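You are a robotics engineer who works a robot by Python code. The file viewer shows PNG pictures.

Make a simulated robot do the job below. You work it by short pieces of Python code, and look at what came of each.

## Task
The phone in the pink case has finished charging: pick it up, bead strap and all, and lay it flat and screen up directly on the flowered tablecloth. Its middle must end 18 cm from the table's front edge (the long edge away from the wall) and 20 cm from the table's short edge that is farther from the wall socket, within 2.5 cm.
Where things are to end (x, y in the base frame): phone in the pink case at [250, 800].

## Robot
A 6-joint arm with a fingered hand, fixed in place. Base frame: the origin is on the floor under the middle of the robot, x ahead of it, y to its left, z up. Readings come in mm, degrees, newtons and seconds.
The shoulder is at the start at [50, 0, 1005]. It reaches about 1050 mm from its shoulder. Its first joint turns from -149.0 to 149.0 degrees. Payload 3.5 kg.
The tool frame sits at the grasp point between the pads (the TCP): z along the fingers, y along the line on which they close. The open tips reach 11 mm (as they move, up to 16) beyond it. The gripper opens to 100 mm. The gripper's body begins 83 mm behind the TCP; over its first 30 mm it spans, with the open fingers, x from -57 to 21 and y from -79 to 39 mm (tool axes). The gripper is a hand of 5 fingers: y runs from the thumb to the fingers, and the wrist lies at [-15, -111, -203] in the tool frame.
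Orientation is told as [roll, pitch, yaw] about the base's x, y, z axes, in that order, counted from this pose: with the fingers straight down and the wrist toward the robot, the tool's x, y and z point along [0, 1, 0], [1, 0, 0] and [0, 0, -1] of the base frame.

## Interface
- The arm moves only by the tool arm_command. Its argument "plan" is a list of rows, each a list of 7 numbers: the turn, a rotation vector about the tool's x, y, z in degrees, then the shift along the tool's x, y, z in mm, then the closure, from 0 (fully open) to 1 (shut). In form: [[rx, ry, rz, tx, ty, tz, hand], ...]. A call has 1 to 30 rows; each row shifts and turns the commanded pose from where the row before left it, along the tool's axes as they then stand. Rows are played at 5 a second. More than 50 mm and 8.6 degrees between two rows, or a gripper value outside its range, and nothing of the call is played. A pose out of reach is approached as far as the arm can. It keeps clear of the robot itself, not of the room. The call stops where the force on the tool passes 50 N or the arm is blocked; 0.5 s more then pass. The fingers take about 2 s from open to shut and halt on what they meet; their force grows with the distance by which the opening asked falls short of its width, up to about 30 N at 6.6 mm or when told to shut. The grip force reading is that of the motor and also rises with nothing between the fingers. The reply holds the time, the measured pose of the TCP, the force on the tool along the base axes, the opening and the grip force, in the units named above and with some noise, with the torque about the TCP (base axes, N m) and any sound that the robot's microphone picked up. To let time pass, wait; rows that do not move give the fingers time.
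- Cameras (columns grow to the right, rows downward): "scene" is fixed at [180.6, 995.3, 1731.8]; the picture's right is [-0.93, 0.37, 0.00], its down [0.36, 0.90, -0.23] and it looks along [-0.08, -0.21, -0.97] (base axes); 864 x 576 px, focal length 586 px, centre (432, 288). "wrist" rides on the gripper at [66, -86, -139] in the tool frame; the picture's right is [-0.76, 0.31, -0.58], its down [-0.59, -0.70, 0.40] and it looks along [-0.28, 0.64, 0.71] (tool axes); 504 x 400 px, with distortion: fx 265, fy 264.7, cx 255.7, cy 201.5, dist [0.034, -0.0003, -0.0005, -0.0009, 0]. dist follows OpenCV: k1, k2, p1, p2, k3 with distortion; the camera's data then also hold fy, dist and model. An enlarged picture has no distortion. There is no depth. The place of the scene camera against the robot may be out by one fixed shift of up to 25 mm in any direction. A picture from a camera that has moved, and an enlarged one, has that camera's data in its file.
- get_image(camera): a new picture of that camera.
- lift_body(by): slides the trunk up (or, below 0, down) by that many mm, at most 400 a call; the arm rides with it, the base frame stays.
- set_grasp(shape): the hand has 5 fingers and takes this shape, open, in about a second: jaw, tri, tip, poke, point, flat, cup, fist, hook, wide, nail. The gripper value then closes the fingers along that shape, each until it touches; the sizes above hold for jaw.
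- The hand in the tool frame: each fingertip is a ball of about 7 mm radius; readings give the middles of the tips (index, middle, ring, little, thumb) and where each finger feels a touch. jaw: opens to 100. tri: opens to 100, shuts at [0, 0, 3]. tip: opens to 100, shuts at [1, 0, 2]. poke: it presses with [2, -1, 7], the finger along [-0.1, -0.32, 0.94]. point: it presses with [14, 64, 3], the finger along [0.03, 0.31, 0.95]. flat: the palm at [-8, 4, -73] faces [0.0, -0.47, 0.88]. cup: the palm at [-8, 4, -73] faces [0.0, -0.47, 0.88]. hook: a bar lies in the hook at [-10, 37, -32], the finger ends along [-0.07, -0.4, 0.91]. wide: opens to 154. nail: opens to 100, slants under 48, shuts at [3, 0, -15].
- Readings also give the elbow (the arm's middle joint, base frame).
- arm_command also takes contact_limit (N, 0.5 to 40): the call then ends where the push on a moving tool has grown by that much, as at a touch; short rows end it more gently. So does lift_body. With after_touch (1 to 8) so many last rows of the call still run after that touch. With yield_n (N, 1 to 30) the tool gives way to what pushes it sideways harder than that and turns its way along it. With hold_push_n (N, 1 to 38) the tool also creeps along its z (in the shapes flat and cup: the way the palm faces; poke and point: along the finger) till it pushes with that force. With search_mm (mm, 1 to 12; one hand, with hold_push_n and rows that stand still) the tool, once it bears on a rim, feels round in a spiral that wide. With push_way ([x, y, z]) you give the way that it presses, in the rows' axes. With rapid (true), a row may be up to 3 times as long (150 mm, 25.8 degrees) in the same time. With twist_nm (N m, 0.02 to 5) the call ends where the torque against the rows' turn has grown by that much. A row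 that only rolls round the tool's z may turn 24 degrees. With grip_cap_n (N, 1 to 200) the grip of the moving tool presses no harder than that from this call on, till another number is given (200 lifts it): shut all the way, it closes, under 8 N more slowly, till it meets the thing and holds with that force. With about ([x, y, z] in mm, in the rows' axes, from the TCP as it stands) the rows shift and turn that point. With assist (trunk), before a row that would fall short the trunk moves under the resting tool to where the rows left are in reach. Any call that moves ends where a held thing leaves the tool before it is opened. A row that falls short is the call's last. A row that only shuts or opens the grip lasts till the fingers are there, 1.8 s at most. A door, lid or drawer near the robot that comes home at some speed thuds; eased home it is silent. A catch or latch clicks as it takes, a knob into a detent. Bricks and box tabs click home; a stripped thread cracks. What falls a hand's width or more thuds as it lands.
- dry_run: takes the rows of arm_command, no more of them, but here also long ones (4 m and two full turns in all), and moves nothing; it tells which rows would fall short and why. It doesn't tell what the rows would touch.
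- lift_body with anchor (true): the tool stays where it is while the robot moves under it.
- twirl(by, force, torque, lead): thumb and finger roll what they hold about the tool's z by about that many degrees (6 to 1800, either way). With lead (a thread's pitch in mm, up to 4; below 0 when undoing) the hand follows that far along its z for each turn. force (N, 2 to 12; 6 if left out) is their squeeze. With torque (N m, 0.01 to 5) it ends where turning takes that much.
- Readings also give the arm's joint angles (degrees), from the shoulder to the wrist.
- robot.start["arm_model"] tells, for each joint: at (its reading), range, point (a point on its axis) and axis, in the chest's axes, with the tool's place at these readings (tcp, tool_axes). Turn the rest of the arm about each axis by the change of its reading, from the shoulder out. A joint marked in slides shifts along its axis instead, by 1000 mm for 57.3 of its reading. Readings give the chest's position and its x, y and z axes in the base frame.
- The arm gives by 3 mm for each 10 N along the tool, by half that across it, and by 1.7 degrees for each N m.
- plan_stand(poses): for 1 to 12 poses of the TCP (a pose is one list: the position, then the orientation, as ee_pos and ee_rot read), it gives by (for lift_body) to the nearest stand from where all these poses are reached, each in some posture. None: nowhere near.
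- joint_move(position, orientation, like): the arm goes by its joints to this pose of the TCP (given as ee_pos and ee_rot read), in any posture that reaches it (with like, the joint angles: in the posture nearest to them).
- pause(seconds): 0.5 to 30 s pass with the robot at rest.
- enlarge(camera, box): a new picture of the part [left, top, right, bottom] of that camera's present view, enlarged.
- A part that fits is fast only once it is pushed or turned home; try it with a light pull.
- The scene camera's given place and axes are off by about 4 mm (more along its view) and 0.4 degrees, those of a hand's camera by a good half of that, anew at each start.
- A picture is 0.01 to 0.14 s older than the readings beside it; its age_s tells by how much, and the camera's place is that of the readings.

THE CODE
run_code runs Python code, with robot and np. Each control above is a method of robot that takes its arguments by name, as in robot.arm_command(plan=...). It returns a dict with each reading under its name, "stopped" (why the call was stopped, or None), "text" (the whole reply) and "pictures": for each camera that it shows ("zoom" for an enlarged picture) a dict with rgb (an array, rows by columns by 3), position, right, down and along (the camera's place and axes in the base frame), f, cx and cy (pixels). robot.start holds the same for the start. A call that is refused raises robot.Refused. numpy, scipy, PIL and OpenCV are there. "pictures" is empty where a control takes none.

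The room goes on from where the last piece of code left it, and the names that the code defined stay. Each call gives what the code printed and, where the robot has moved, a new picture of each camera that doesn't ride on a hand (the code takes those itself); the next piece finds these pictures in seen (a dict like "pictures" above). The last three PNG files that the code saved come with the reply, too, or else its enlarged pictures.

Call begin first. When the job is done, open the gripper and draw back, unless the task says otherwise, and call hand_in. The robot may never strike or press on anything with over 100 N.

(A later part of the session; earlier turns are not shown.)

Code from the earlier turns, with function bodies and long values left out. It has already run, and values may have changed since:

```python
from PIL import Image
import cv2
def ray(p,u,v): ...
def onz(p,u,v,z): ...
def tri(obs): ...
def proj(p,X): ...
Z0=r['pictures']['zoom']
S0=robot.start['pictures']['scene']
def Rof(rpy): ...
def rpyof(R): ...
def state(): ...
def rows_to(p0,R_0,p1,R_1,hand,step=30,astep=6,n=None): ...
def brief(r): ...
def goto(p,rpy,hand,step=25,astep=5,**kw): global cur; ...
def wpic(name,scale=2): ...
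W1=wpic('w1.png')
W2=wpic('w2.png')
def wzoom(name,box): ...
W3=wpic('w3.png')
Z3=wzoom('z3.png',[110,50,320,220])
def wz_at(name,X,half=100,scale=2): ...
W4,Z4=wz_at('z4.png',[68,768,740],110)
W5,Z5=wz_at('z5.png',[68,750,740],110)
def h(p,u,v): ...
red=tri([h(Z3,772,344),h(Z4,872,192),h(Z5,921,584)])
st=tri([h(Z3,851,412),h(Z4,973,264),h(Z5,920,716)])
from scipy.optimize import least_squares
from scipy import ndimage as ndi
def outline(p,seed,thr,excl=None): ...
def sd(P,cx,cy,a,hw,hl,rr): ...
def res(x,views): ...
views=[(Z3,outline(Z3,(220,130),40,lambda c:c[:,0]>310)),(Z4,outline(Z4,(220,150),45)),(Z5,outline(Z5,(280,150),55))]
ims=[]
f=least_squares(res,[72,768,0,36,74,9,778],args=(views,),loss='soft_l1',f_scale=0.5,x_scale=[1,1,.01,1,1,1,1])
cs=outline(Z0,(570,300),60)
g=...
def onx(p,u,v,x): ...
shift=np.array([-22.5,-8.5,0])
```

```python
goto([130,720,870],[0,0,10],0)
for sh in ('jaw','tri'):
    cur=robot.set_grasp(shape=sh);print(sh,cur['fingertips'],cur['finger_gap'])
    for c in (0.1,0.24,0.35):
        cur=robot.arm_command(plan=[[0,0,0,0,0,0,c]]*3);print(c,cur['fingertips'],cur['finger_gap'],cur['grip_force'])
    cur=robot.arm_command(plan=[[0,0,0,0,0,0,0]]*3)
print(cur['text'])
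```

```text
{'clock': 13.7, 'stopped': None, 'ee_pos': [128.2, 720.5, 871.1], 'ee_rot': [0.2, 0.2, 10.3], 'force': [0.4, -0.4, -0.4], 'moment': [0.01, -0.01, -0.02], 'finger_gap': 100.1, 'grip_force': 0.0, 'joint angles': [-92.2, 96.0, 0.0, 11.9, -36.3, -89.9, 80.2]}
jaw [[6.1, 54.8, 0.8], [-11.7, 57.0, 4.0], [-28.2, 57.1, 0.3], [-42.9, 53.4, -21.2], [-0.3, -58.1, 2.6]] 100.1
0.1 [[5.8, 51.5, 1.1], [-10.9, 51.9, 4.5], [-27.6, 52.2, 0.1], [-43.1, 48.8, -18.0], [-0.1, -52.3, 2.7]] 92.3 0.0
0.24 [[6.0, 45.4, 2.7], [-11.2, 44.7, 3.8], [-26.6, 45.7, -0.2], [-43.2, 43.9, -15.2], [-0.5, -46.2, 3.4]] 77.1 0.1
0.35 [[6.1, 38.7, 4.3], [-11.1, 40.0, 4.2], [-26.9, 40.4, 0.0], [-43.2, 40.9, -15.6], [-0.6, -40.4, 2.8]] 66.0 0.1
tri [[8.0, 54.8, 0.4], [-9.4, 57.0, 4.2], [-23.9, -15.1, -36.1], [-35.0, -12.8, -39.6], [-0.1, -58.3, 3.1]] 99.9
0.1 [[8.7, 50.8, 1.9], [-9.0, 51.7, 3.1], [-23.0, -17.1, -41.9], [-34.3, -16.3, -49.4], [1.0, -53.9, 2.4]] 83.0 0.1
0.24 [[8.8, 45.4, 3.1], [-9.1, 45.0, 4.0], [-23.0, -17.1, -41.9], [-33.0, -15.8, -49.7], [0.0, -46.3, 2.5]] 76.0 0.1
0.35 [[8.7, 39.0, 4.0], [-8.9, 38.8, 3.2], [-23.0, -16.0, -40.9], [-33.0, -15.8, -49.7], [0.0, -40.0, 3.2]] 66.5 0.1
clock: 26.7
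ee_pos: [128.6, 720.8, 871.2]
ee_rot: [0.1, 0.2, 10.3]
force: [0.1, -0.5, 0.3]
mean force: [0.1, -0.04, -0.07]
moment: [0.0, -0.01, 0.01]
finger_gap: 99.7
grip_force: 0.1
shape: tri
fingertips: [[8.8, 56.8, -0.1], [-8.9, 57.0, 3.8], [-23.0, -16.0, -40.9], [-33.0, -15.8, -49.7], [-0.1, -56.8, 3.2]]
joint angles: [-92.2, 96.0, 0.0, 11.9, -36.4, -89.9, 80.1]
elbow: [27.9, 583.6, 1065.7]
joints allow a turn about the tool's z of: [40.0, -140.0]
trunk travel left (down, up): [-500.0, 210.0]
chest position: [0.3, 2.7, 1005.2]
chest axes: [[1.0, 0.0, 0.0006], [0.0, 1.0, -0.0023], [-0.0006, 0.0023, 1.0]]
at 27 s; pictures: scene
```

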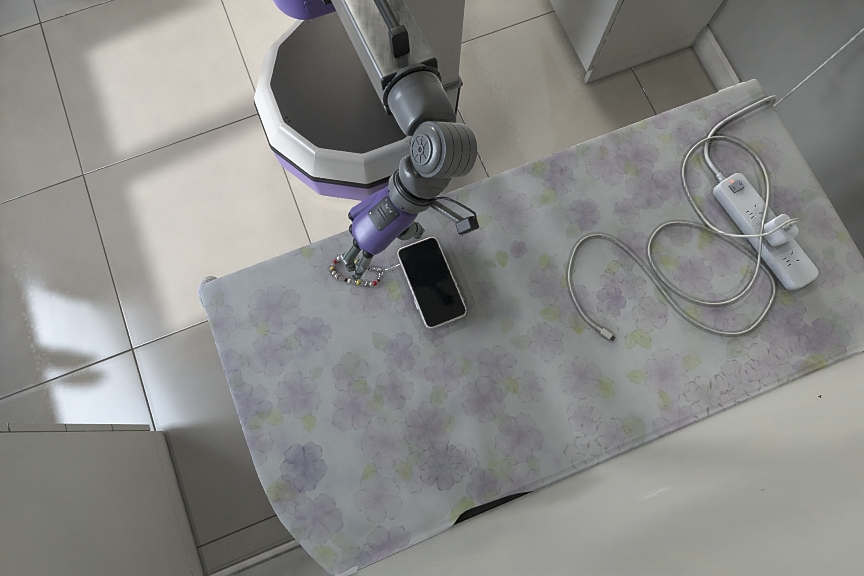

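```python
goto([250,800,830],[0,0,10],0.24)
goto([250,800,778],[0,0,10],0.24,step=15)
cur=robot.arm_command(plan=[[0,0,0,0,0,1.2,0.24]]*25,contact_limit=2)
print(cur['text'])
cur=robot.pause(seconds=0.6);print(cur['text'])
touch=cur
goto([250,800,830],[0,0,10],0.24,step=15)
```

```text
{'clock': 28.6, 'stopped': None, 'ee_pos': [251.0, 798.4, 831.7], 'ee_rot': [-0.5, 0.0, 9.7], 'force': [-0.2, 1.2, -0.2], 'moment': [0.01, 0.01, 0.03], 'finger_gap': 75.2, 'grip_force': 0.0, 'joint angles': [-83.0, 92.3, 0.0, 16.6, -35.7, -82.1, 75.0]}
{'clock': 30.1, 'stopped': None, 'ee_pos': [250.1, 800.8, 775.6], 'ee_rot': [0.6, -0.2, 10.2], 'force': [0.8, 0.2, -0.2], 'moment': [0.02, 0.0, 0.0], 'finger_gap': 75.3, 'grip_force': 0.0, 'joint angles': [-83.0, 88.1, 0.0, 16.5, -36.1, -77.7, 77.6]}
clock: 33.2
ee_pos: [249.9, 800.7, 762.1]
ee_rot: [0.6, -0.1, 10.2]
force: [0.2, 0.2, -0.6]
moment: [-0.04, 0.01, -0.01]
finger_gap: 76.0
grip_force: 0.0
shape: tri
fingertips: [[7.5, 44.8, 3.7], [-8.6, 45.2, 3.8], [-24.6, -15.6, -41.4], [-33.0, -15.8, -49.7], [0.0, -46.3, 3.5]]
joint angles: [-83.0, 87.2, 0.0, 16.5, -36.1, -76.9, 78.2]
elbow: [131.5, 661.7, 971.2]
joints allow a turn about the tool's z of: [20.0, -140.0]
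trunk travel left (down, up): [-500.0, 210.0]
chest position: [0.6, 2.9, 1005.2]
chest axes: [[1.0, 0.0, 0.0003], [0.0, 1.0, -0.0025], [-0.0003, 0.0025, 1.0]]
stopped in row 13: the force on the tool changed by as much as was asked; the commanded pose now lies on the row's line, as far along as the tool got
clock: 33.9
ee_pos: [249.5, 800.5, 762.5]
ee_rot: [0.6, -0.2, 10.2]
force: [0.1, 0.0, 1.1]
mean force: [-0.28, -0.1, 0.18]
moment: [-0.01, 0.04, 0.04]
finger_gap: 77.1
grip_force: 0.0
shape: tri
fingertips: [[7.5, 44.8, 3.7], [-8.6, 45.2, 3.8], [-24.6, -15.6, -41.4], [-33.0, -15.8, -49.7], [-0.2, -47.8, 2.8]]
joint angles: [-83.1, 87.2, 0.0, 16.5, -36.2, -77.0, 78.2]
elbow: [131.5, 661.7, 971.2]
trunk travel left (down, up): [-500.0, 210.0]
chest position: [0.6, 2.9, 1005.2]
chest axes: [[1.0, 0.0, 0.0003], [0.0, 1.0, -0.0025], [-0.0003, 0.0025, 1.0]]
{'clock': 35.5, 'stopped': None, 'ee_pos': [251.5, 801.1, 829.4], 'ee_rot': [-0.1, 0.2, 10.0], 'force': [0.7, -1.2, 0.1], 'moment': [0.04, 0.02, -0.02], 'finger_gap': 77.1, 'grip_force': 0.0, 'joint angles': [-82.9, 92.3, 0.0, 16.7, -35.4, -81.6, 74.9]}
at 36 s; pictures: scene
```

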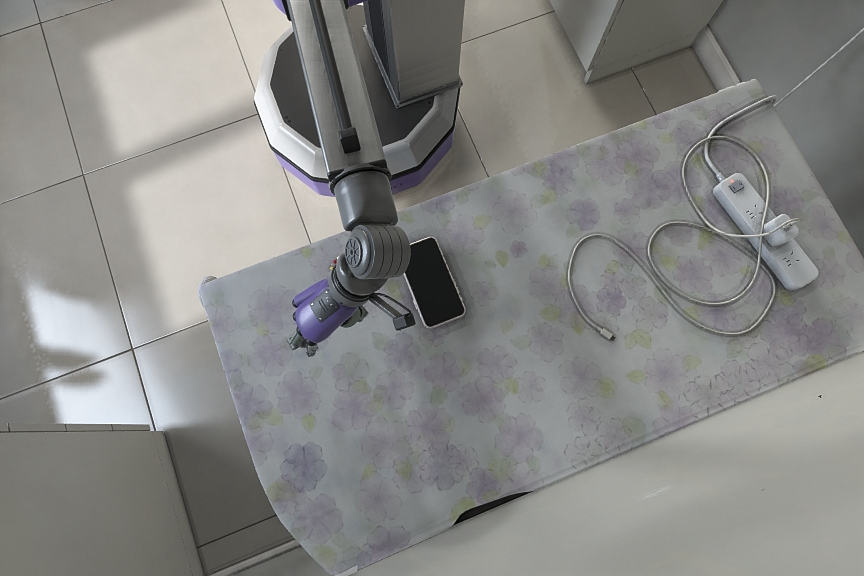

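```python
goto([71.5,767,835],[0,0,0.3],0.0)
goto([71.5,767,800],[0,0,0.3],0.0,step=8)
goto([71.5,767,797],[0,0,0.3],0.0,step=8)
W6,Z6=wz_at('z6.png',[71,767,778],130)
W6=wpic('w6.png')
print(cur['fingertips'])
```

```text
{'clock': 37.6, 'stopped': None, 'ee_pos': [72.8, 765.4, 835.9], 'ee_rot': [-0.3, -0.4, 0.3], 'force': [-0.2, -0.5, 0.0], 'moment': [0.04, 0.0, -0.01], 'finger_gap': 99.4, 'grip_force': 0.0, 'joint angles': [-96.7, 92.7, 0.0, 15.7, -37.2, -96.1, 93.4]}
{'clock': 38.9, 'stopped': None, 'ee_pos': [70.0, 768.6, 799.7], 'ee_rot': [-0.2, 0.2, 0.4], 'force': [0.3, -0.9, 0.6], 'moment': [0.01, 0.02, 0.02], 'finger_gap': 99.4, 'grip_force': 0.0, 'joint angles': [-96.9, 90.0, 0.0, 15.8, -36.5, -94.0, 95.1]}
{'clock': 39.4, 'stopped': None, 'ee_pos': [69.9, 766.8, 797.9], 'ee_rot': [0.4, 0.5, 0.3], 'force': [-0.5, -0.4, 1.0], 'moment': [0.01, 0.0, -0.03], 'finger_gap': 99.4, 'grip_force': 0.0, 'joint angles': [-96.8, 89.9, 0.0, 15.6, -36.4, -93.3, 95.5]}
[[8.2, 55.7, 0.1], [-8.3, 57.4, 4.2], [-24.6, -15.6, -41.4], [-33.0, -15.8, -49.7], [0.4, -57.7, 2.9]]
at 39 s; pictures: scene, z6.png, w6.png
```

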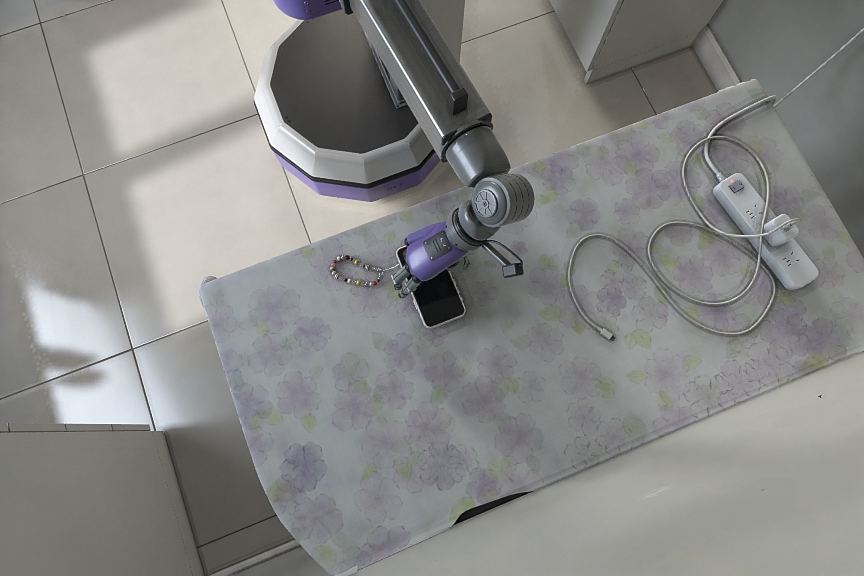

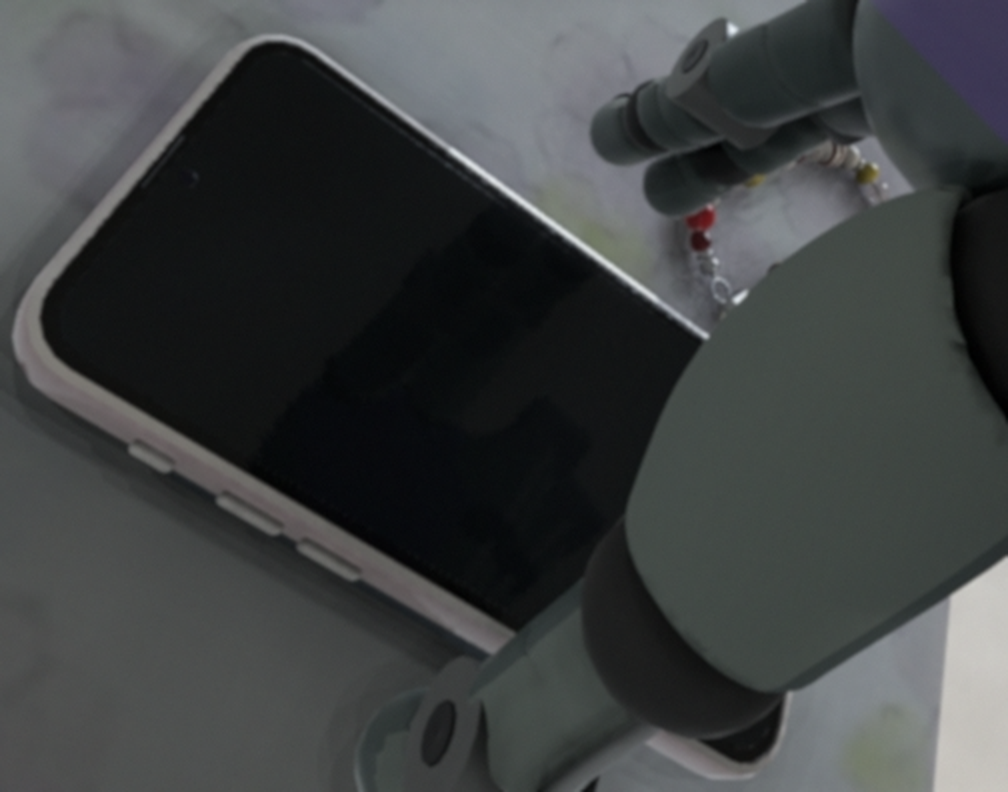

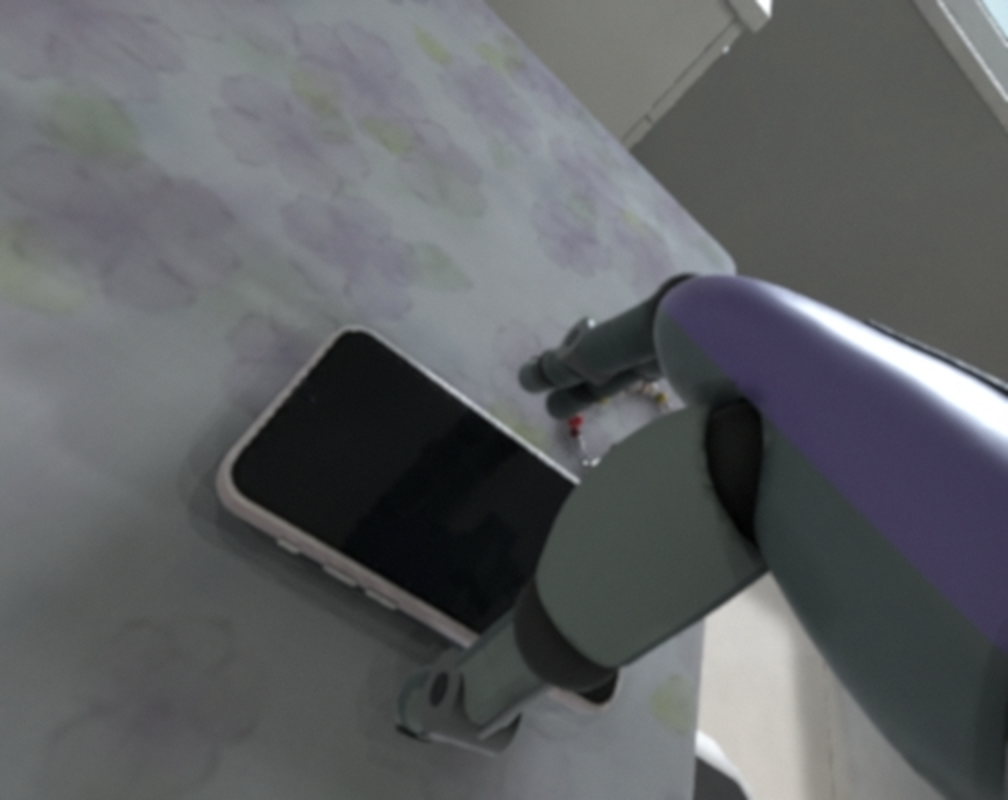

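```python
c6=outline(Z6,(150,160),45,lambda c:(c[:,0]>245)&(c[:,1]>165))
g=least_squares(lambda x:res([x[0],x[1],x[2],35.3,71.5,8,779],[(Z6,c6)]),[71,770,0],loss='soft_l1',f_scale=.5,x_scale=[1,1,.01]);print(g.x,np.degrees(g.x[2]),np.median(abs(g.fun)))
print('vol end',onx(*h(Z6,360,575),32))
def tips(r):
    R=Rof(r['ee_rot']);return np.array([np.array(r['ee_pos'])+R@np.array(t) for t in r['fingertips']])
print([ (2*proj(W6,t)).round() for t in tips(cur)])
goto([71.3,766.5,778.3],[0,0,0.3],0.0,step=3,contact_limit=4)
cur=robot.arm_command(plan=[[0,0,0,0,0,0,0.12]]*3);brief(cur)
print(tips(cur).round(1))
W7=wpic('w7.png')
```

```text
[7.20454816e+01 7.68206603e+02 9.83288976e-03] 0.5633830839398413 0.1776312398074964
vol end [ 32.         777.78255347 777.94506347]
[array([534., 373.]), array([560., 400.]), array([648., 561.]), array([696., 573.]), array([426., 693.])]
{'clock': 41.2, 'stopped': None, 'ee_pos': [72.0, 766.5, 779.0], 'ee_rot': [0.0, -0.5, 0.4], 'force': [0.0, 0.0, -0.6], 'moment': [-0.01, 0.0, 0.0], 'finger_gap': 99.4, 'grip_force': 0.0, 'joint angles': [-96.9, 88.3, 0.0, 15.7, -37.2, -92.5, 96.3]}
{'clock': 42.4, 'stopped': None, 'ee_pos': [72.0, 766.4, 778.9], 'ee_rot': [0.0, -0.5, 0.4], 'force': [0.1, 0.0, 0.4], 'moment': [0.0, 0.0, -0.01], 'finger_gap': 89.3, 'grip_force': 0.1, 'joint angles': [-96.9, 88.3, 0.0, 15.7, -37.3, -92.6, 96.3]}
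[[123.  776.2 777.4]
 [123.2 757.6 775.9]
 [ 54.8 742.3 820. ]
 [ 56.  733.3 828.5]
 [ 19.7 765.7 775.6]]
at 42 s; pictures: scene, w7.png
```

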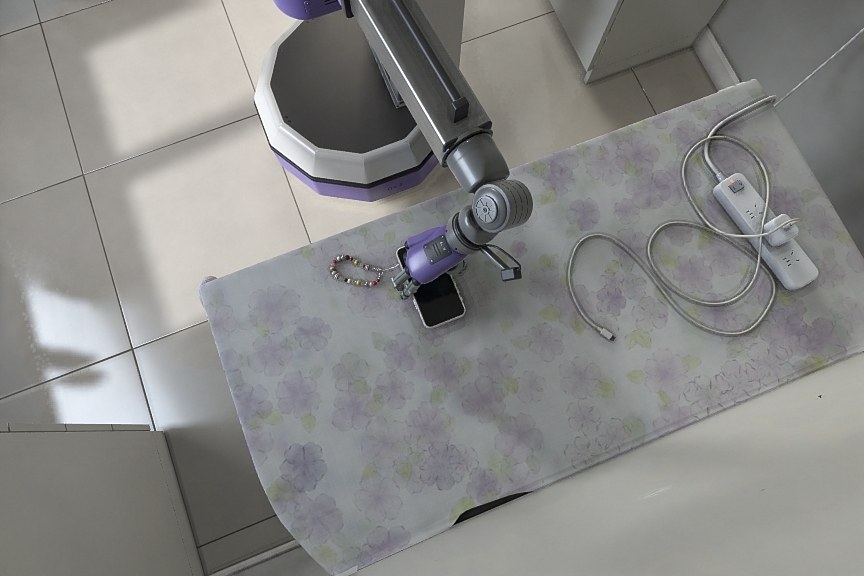

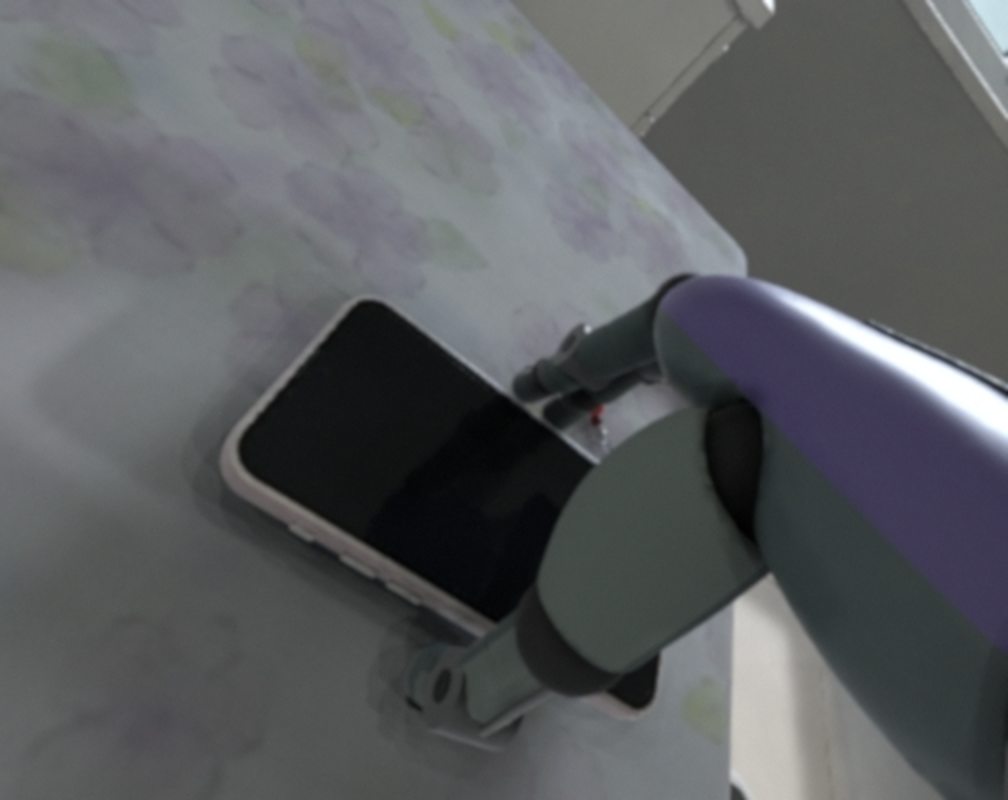

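```python
cur=robot.arm_command(plan=[[0,0,0,0,0,1.0,0.12],[0,0,0,0,0,0,0.12]]);brief(cur)
cur=robot.arm_command(plan=[[0,0,0,0,0,0,c] for c in (0.16,0.2,0.24,0.28,0.32,0.4,0.5,1,1,1)],grip_cap_n=14)
print(cur['text']);print(tips(cur).round(1))
W8=wpic('w8.png')
```

```text
{'clock': 43.2, 'stopped': None, 'ee_pos': [71.4, 765.5, 777.2], 'ee_rot': [0.0, -0.5, 0.4], 'force': [-0.3, -0.8, 0.7], 'moment': [-0.01, 0.04, 0.0], 'finger_gap': 89.6, 'grip_force': 0.2, 'joint angles': [-96.9, 88.2, 0.0, 15.7, -37.3, -92.5, 96.4]}
clock: 46.0
ee_pos: [71.5, 765.5, 777.4]
ee_rot: [-0.2, -0.5, 0.3]
force: [1.1, 1.0, 1.5]
mean force: [0.29, -0.12, 0.39]
moment: [-0.02, -0.01, -0.02]
finger_gap: 70.3
grip_force: 14.0
shape: tri
fingertips: [[9.6, 43.3, 3.0], [-9.4, 42.3, 4.3], [-23.5, -20.1, -53.4], [-31.9, -18.0, -62.4], [0.4, -43.0, 3.4]]
touch: [[9.4, 36.9, -3.2], [-9.0, 37.2, 4.1], -, -, [0.1, -38.1, 3.5]]
joint angles: [-96.9, 88.2, 0.0, 15.7, -37.3, -92.5, 96.4]
elbow: [-31.2, 648.2, 983.4]
joints allow a turn about the tool's z of: [30.0, -190.0]
trunk travel left (down, up): [-500.0, 210.0]
chest position: [0.2, 2.8, 1005.2]
chest axes: [[1.0, 0.0, 0.0007], [0.0, 1.0, -0.0024], [-0.0007, 0.0024, 1.0]]
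heard: click
[[114.8 775.3 774.7]
 [113.9 756.3 773.5]
 [ 51.1 742.1 830.7]
 [ 53.1 733.7 839.8]
 [ 28.5 765.7 773.6]]
at 46 s; pictures: scene, w8.png
```

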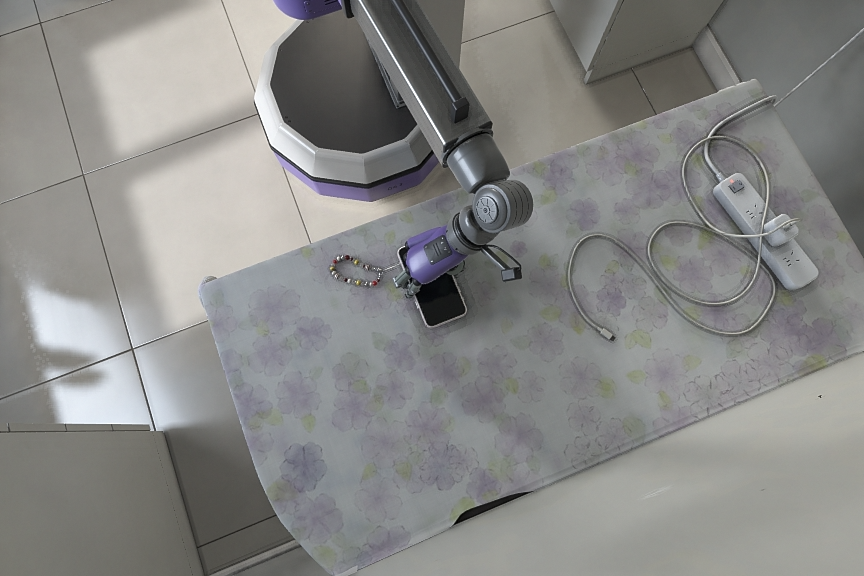

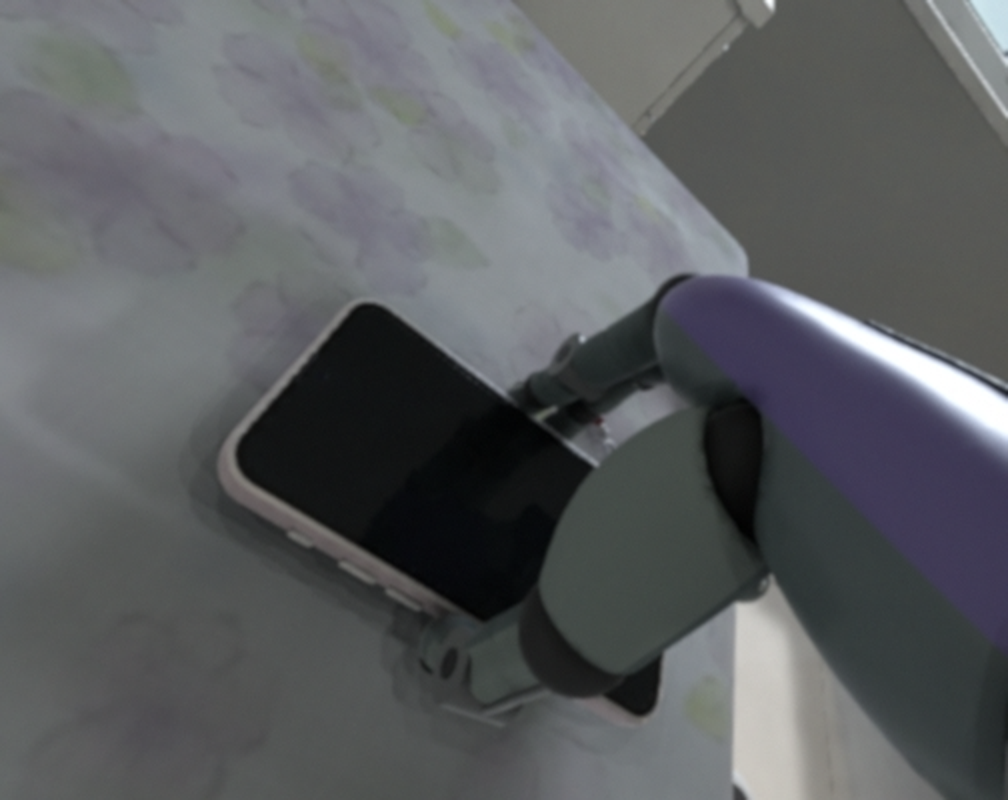

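```python
cur=robot.arm_command(plan=[[0,0,0,0,0,-2,1]]*6+[[0,0,0,0,0,0,1]]*5)
print(cur['text'])
W9,Z9=wz_at('z9.png',[71,775,785],130)
```

```text
clock: 48.3
ee_pos: [72.7, 765.6, 787.9]
ee_rot: [-0.1, -0.5, 0.5]
force: [-0.5, -0.4, -2.8]
mean force: [-0.01, -0.08, -2.32]
moment: [0.01, 0.03, -0.03]
finger_gap: 70.2
grip_force: 13.6
shape: tri
fingertips: [[9.6, 43.3, 3.0], [-9.4, 42.3, 4.3], [-23.6, -19.1, -54.8], [-31.9, -18.0, -62.4], [-0.6, -43.8, 2.7]]
touch: [[8.9, 37.2, -3.0], [-8.9, 35.9, 3.0], -, -, [0.0, -38.3, 2.8]]
joint angles: [-96.9, 89.1, 0.0, 15.7, -37.3, -93.2, 95.8]
elbow: [-28.7, 648.9, 993.4]
joints allow a turn about the tool's z of: [30.0, -190.0]
trunk travel left (down, up): [-500.0, 210.0]
chest position: [0.8, 2.4, 1004.6]
chest axes: [[1.0, 0.0, 0.0007], [0.0, 1.0, -0.0026], [-0.0007, 0.0026, 1.0]]
at 48 s; pictures: scene, z9.png
```

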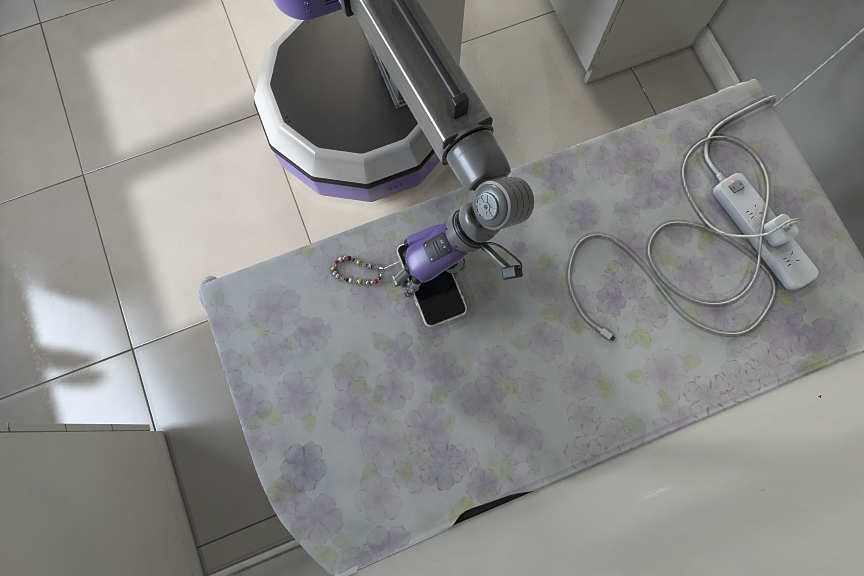

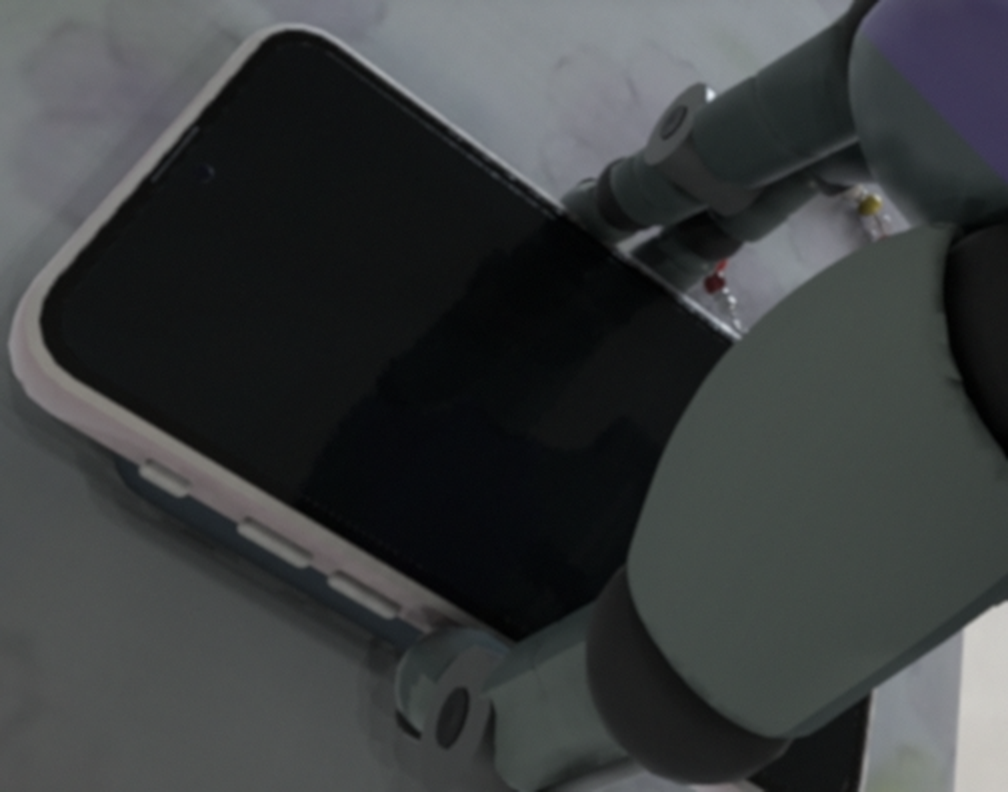

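```python
goto([72,765.5,850],[0,-0.3,0.5],1,step=8)
goto([80,765.5,925],[0,-0.3,0.5],1,step=10)
cur=robot.pause(seconds=1.0);print(cur['text'])
W10=wpic('w10.png')
q=robot.enlarge(camera='scene',box=[300,190,520,350])['pictures']['zoom'];Image.fromarray(q['rgb']).save('s10.png')
print(robot.dry_run(plan=rows_to(cur['ee_pos'],Rof(cur['ee_rot']),[335,790,925],Rof([0,0,5]),1))['text'])
```

```text
{'clock': 50.3, 'stopped': None, 'ee_pos': [72.0, 765.7, 849.8], 'ee_rot': [0.0, -0.1, 0.4], 'force': [-0.2, 0.6, -2.3], 'moment': [-0.01, 0.0, 0.0], 'finger_gap': 70.2, 'grip_force': 14.0, 'joint angles': [-96.8, 93.8, 0.0, 15.7, -37.1, -96.8, 93.0]}
{'clock': 52.5, 'stopped': None, 'ee_pos': [80.5, 764.6, 925.8], 'ee_rot': [0.0, -0.1, 0.4], 'force': [0.6, 0.5, -1.7], 'moment': [-0.01, 0.02, 0.0], 'finger_gap': 70.2, 'grip_force': 13.9, 'joint angles': [-96.2, 99.5, 0.0, 16.1, -37.7, -101.0, 89.0]}
clock: 53.5
ee_pos: [80.5, 764.7, 925.8]
ee_rot: [0.0, -0.1, 0.4]
force: [0.2, 0.4, -1.9]
mean force: [-0.19, 0.19, -2.12]
moment: [-0.01, -0.04, -0.01]
finger_gap: 70.2
grip_force: 14.1
shape: tri
fingertips: [[9.6, 43.3, 3.0], [-9.4, 42.3, 4.3], [-22.1, -19.0, -54.5], [-31.9, -18.0, -62.4], [-0.6, -43.8, 2.7]]
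touch: [[8.8, 37.0, -3.8], [-8.7, 37.3, 4.1], -, -, [-0.4, -38.3, 3.1]]
joint angles: [-96.2, 99.5, 0.0, 16.1, -37.7, -100.9, 89.0]
elbow: [-20.9, 649.2, 1115.0]
trunk travel left (down, up): [-500.0, 210.0]
chest position: [0.8, 2.4, 1004.6]
chest axes: [[1.0, 0.0, 0.0007], [0.0, 1.0, -0.0027], [-0.0007, 0.0027, 1.0]]
every row is in reach
fingertips at the last pose, as now bent (base frame): [[375.0, 803.0, 923.0], [376.0, 785.0, 922.0], [316.0, 766.0, 981.0], [318.0, 758.0, 988.0], [290.0, 787.0, 923.0]]
at 54 s; pictures: scene, w10.png, s10.png
```

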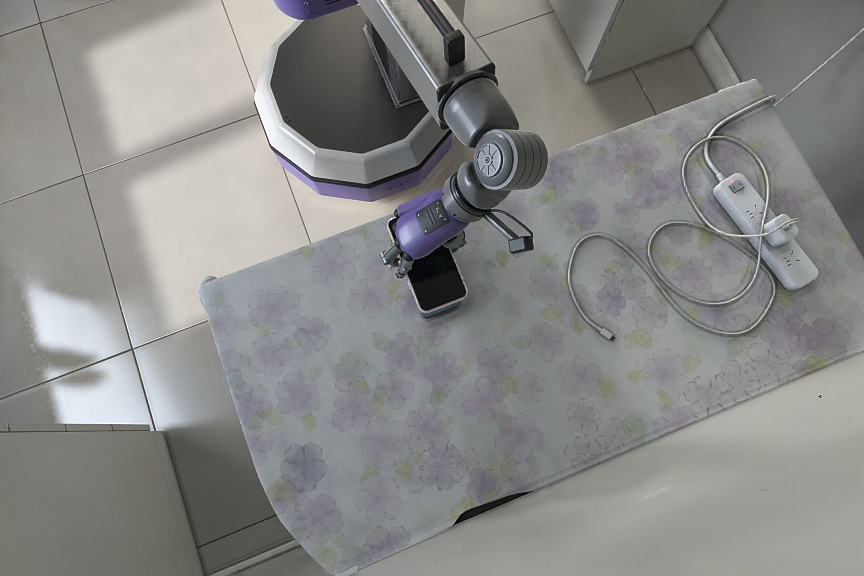

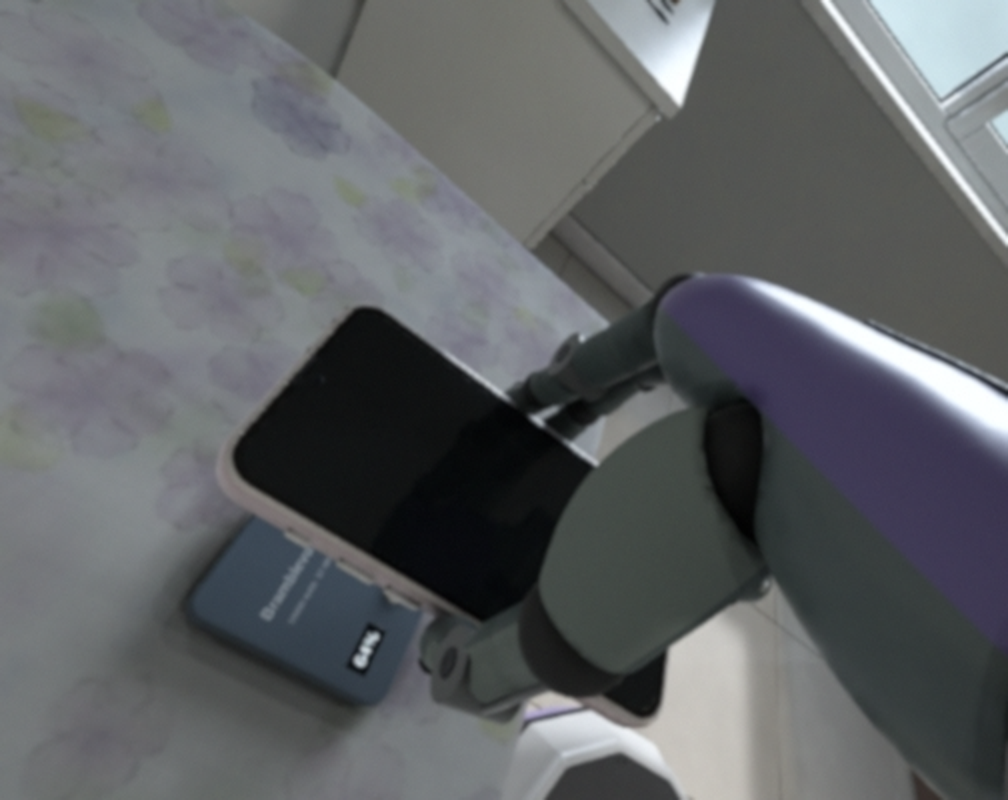

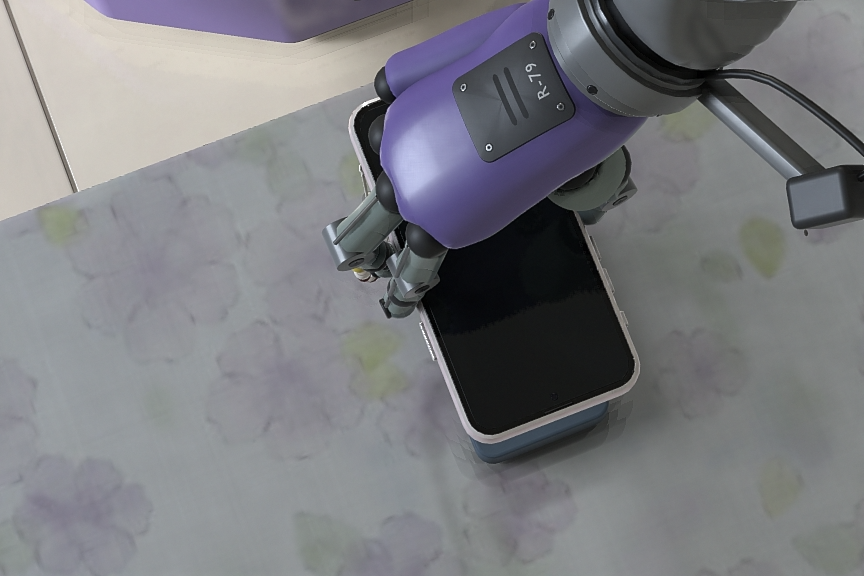

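```python
goto([335,792,925],[0,-0.3,3],1,step=12)
cur=robot.pause(seconds=1.5)
goto([335,792,880],[0,-0.3,3],1,step=6)
cur=robot.pause(seconds=1.0);print(cur['text'])
W11=wpic('w11.png')
q=robot.enlarge(camera='scene',box=[180,240,400,400])['pictures']['zoom'];Image.fromarray(q['rgb']).save('s11.png')
print(robot.dry_run(plan=rows_to(cur['ee_pos'],Rof(cur['ee_rot']),[250,796,765],Rof([0,0,1]),1))['text'])
```

```text
{'clock': 59.1, 'stopped': None, 'ee_pos': [332.7, 793.4, 924.5], 'ee_rot': [0.3, -0.6, 2.9], 'force': [-0.4, 0.1, -2.4], 'moment': [0.0, -0.01, 0.0], 'finger_gap': 69.7, 'grip_force': 13.9, 'joint angles': [-77.5, 99.0, 0.0, 18.2, -36.0, -87.7, 72.6]}
{'clock': 62.6, 'stopped': None, 'ee_pos': [334.6, 790.9, 880.7], 'ee_rot': [-0.3, -0.4, 2.9], 'force': [-0.1, -0.3, -2.0], 'moment': [0.0, -0.03, 0.03], 'finger_gap': 69.7, 'grip_force': 14.3, 'joint angles': [-77.4, 95.8, 0.0, 17.9, -36.0, -85.5, 74.1]}
clock: 63.6
ee_pos: [334.4, 790.9, 880.8]
ee_rot: [-0.3, -0.4, 2.9]
force: [-0.1, 0.2, -2.2]
mean force: [-0.11, -0.17, -2.07]
moment: [-0.02, -0.02, -0.01]
finger_gap: 69.7
grip_force: 13.8
shape: tri
fingertips: [[8.5, 43.7, 2.1], [-8.8, 42.3, 3.3], [-22.1, -19.0, -54.5], [-31.9, -18.0, -62.4], [0.1, -44.0, 3.1]]
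touch: [[8.9, 37.4, -2.0], [-8.6, 36.9, 3.6], -, -, [0.7, -39.0, 2.9]]
joint angles: [-77.4, 95.8, 0.0, 17.9, -36.0, -85.5, 74.0]
elbow: [200.2, 673.2, 1075.1]
trunk travel left (down, up): [-500.0, 210.0]
chest position: [-0.5, 3.2, 1004.8]
chest axes: [[1.0, 0.0, 0.0001], [0.0, 1.0, -0.0027], [-0.0001, 0.0027, 1.0]]
every row is in reach
fingertips at the last pose, as now bent (base frame): [[293.0, 805.0, 762.0], [293.0, 788.0, 761.0], [232.0, 773.0, 820.0], [233.0, 764.0, 827.0], [207.0, 797.0, 763.0]]
at 64 s; pictures: scene, w11.png, s11.png
```

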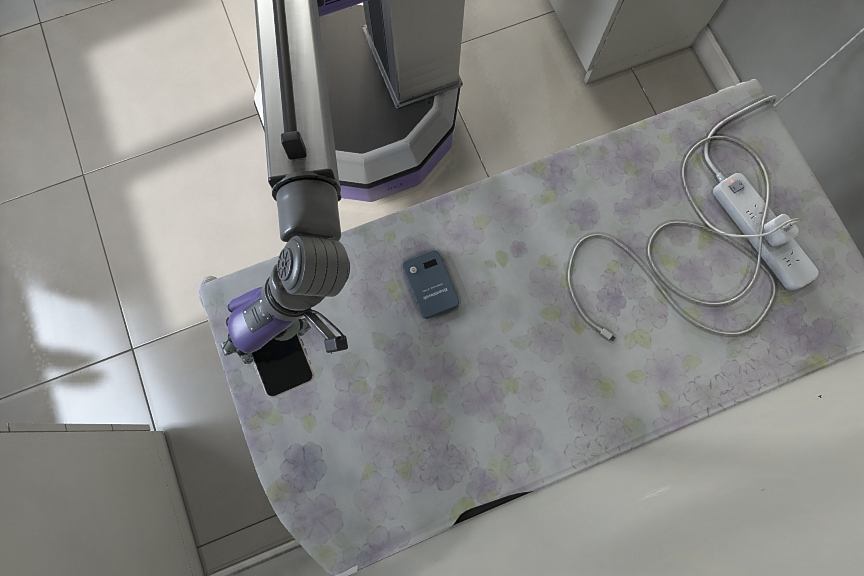

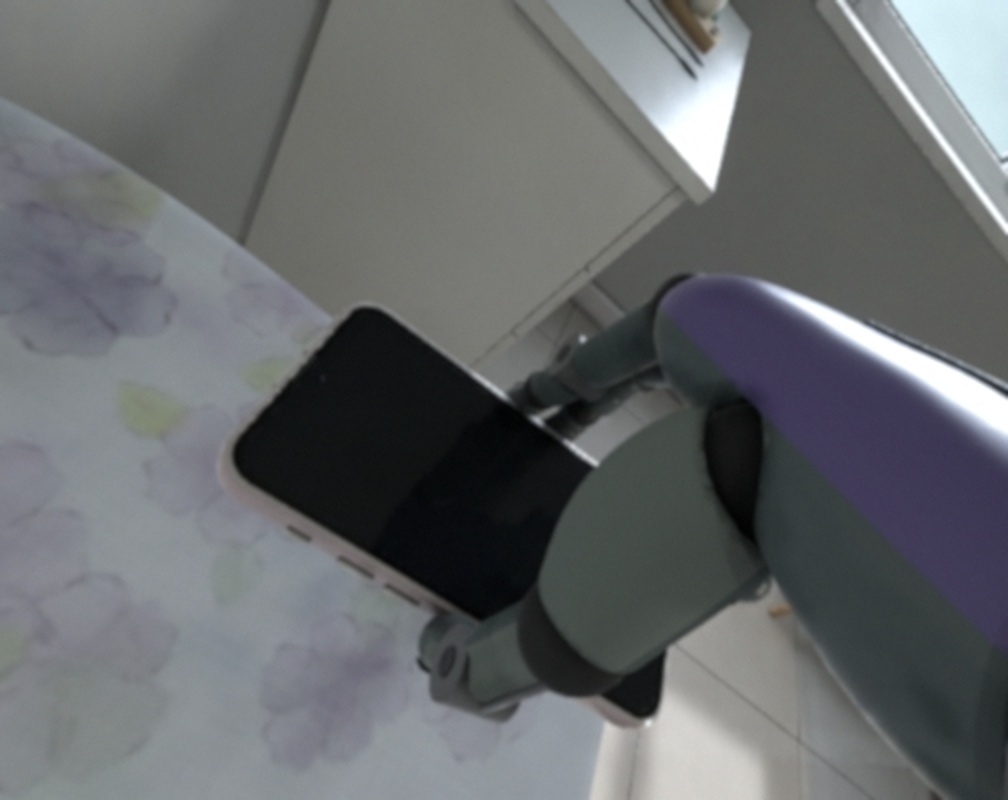

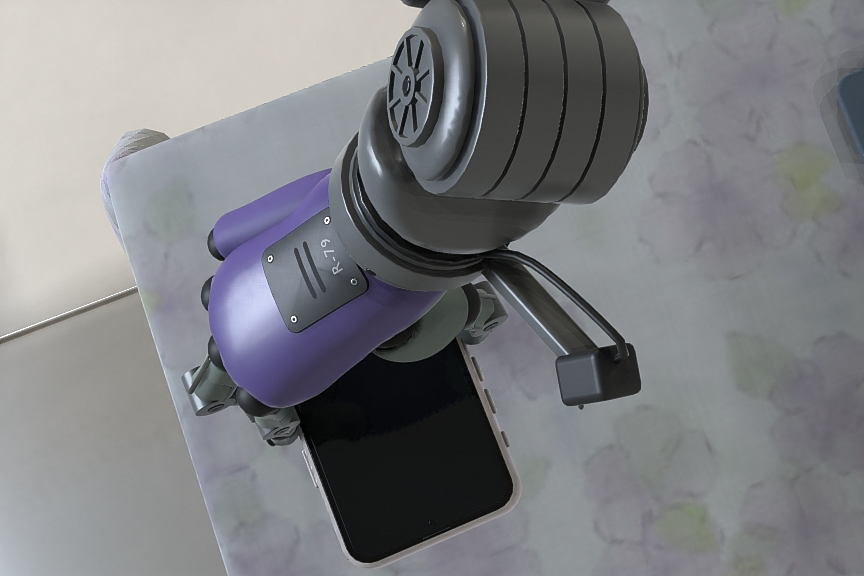

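```python
goto([325,793,850],[0,-0.3,2.5],1,step=5)
goto([255,796,785],[0,-0.3,1],1,step=5)
cur=robot.pause(seconds=1.0);print(cur['text'])
W12=wpic('w12.png')
q=robot.enlarge(camera='scene',box=[220,240,440,400])['pictures']['zoom'];Image.fromarray(q['rgb']).save('s12.png')
q=robot.enlarge(camera='scene',box=[380,235,500,335])['pictures']['zoom'];Image.fromarray(q['rgb']).save('s12b.png')
```

```text
{'clock': 65.7, 'stopped': None, 'ee_pos': [325.9, 793.9, 850.3], 'ee_rot': [-0.2, 0.0, 2.4], 'force': [0.6, -0.5, -2.5], 'moment': [-0.03, 0.01, 0.02], 'finger_gap': 69.7, 'grip_force': 14.3, 'joint angles': [-77.9, 93.7, 0.0, 17.8, -35.9, -84.4, 76.2]}
{'clock': 70.1, 'stopped': None, 'ee_pos': [253.4, 796.7, 784.1], 'ee_rot': [0.1, -0.2, 1.3], 'force': [-0.1, 0.9, -1.6], 'moment': [0.02, -0.01, -0.03], 'finger_gap': 69.7, 'grip_force': 14.6, 'joint angles': [-83.2, 88.8, 0.0, 17.2, -37.1, -83.9, 84.4]}
clock: 71.2
ee_pos: [253.6, 796.6, 784.2]
ee_rot: [0.1, -0.2, 1.3]
force: [-0.3, 0.1, -2.1]
mean force: [0.14, -0.22, -1.91]
moment: [0.01, -0.03, 0.01]
finger_gap: 69.7
grip_force: 13.6
shape: tri
fingertips: [[8.5, 43.7, 2.1], [-8.8, 42.3, 3.3], [-22.1, -19.0, -54.5], [-31.9, -18.0, -62.4], [0.1, -42.9, 3.1]]
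touch: [[7.9, 37.9, -2.0], [-9.1, 37.0, 4.0], -, -, [-0.4, -39.1, 3.0]]
joint angles: [-83.2, 88.8, 0.0, 17.2, -37.0, -83.9, 84.4]
elbow: [131.2, 675.8, 990.7]
trunk travel left (down, up): [-500.0, 210.0]
chest position: [-0.7, 3.2, 1004.8]
chest axes: [[1.0, 0.0, 0.0003], [0.0, 1.0, -0.0027], [-0.0003, 0.0027, 1.0]]
at 71 s; pictures: scene, w12.png, s12.png, s12b.png
```

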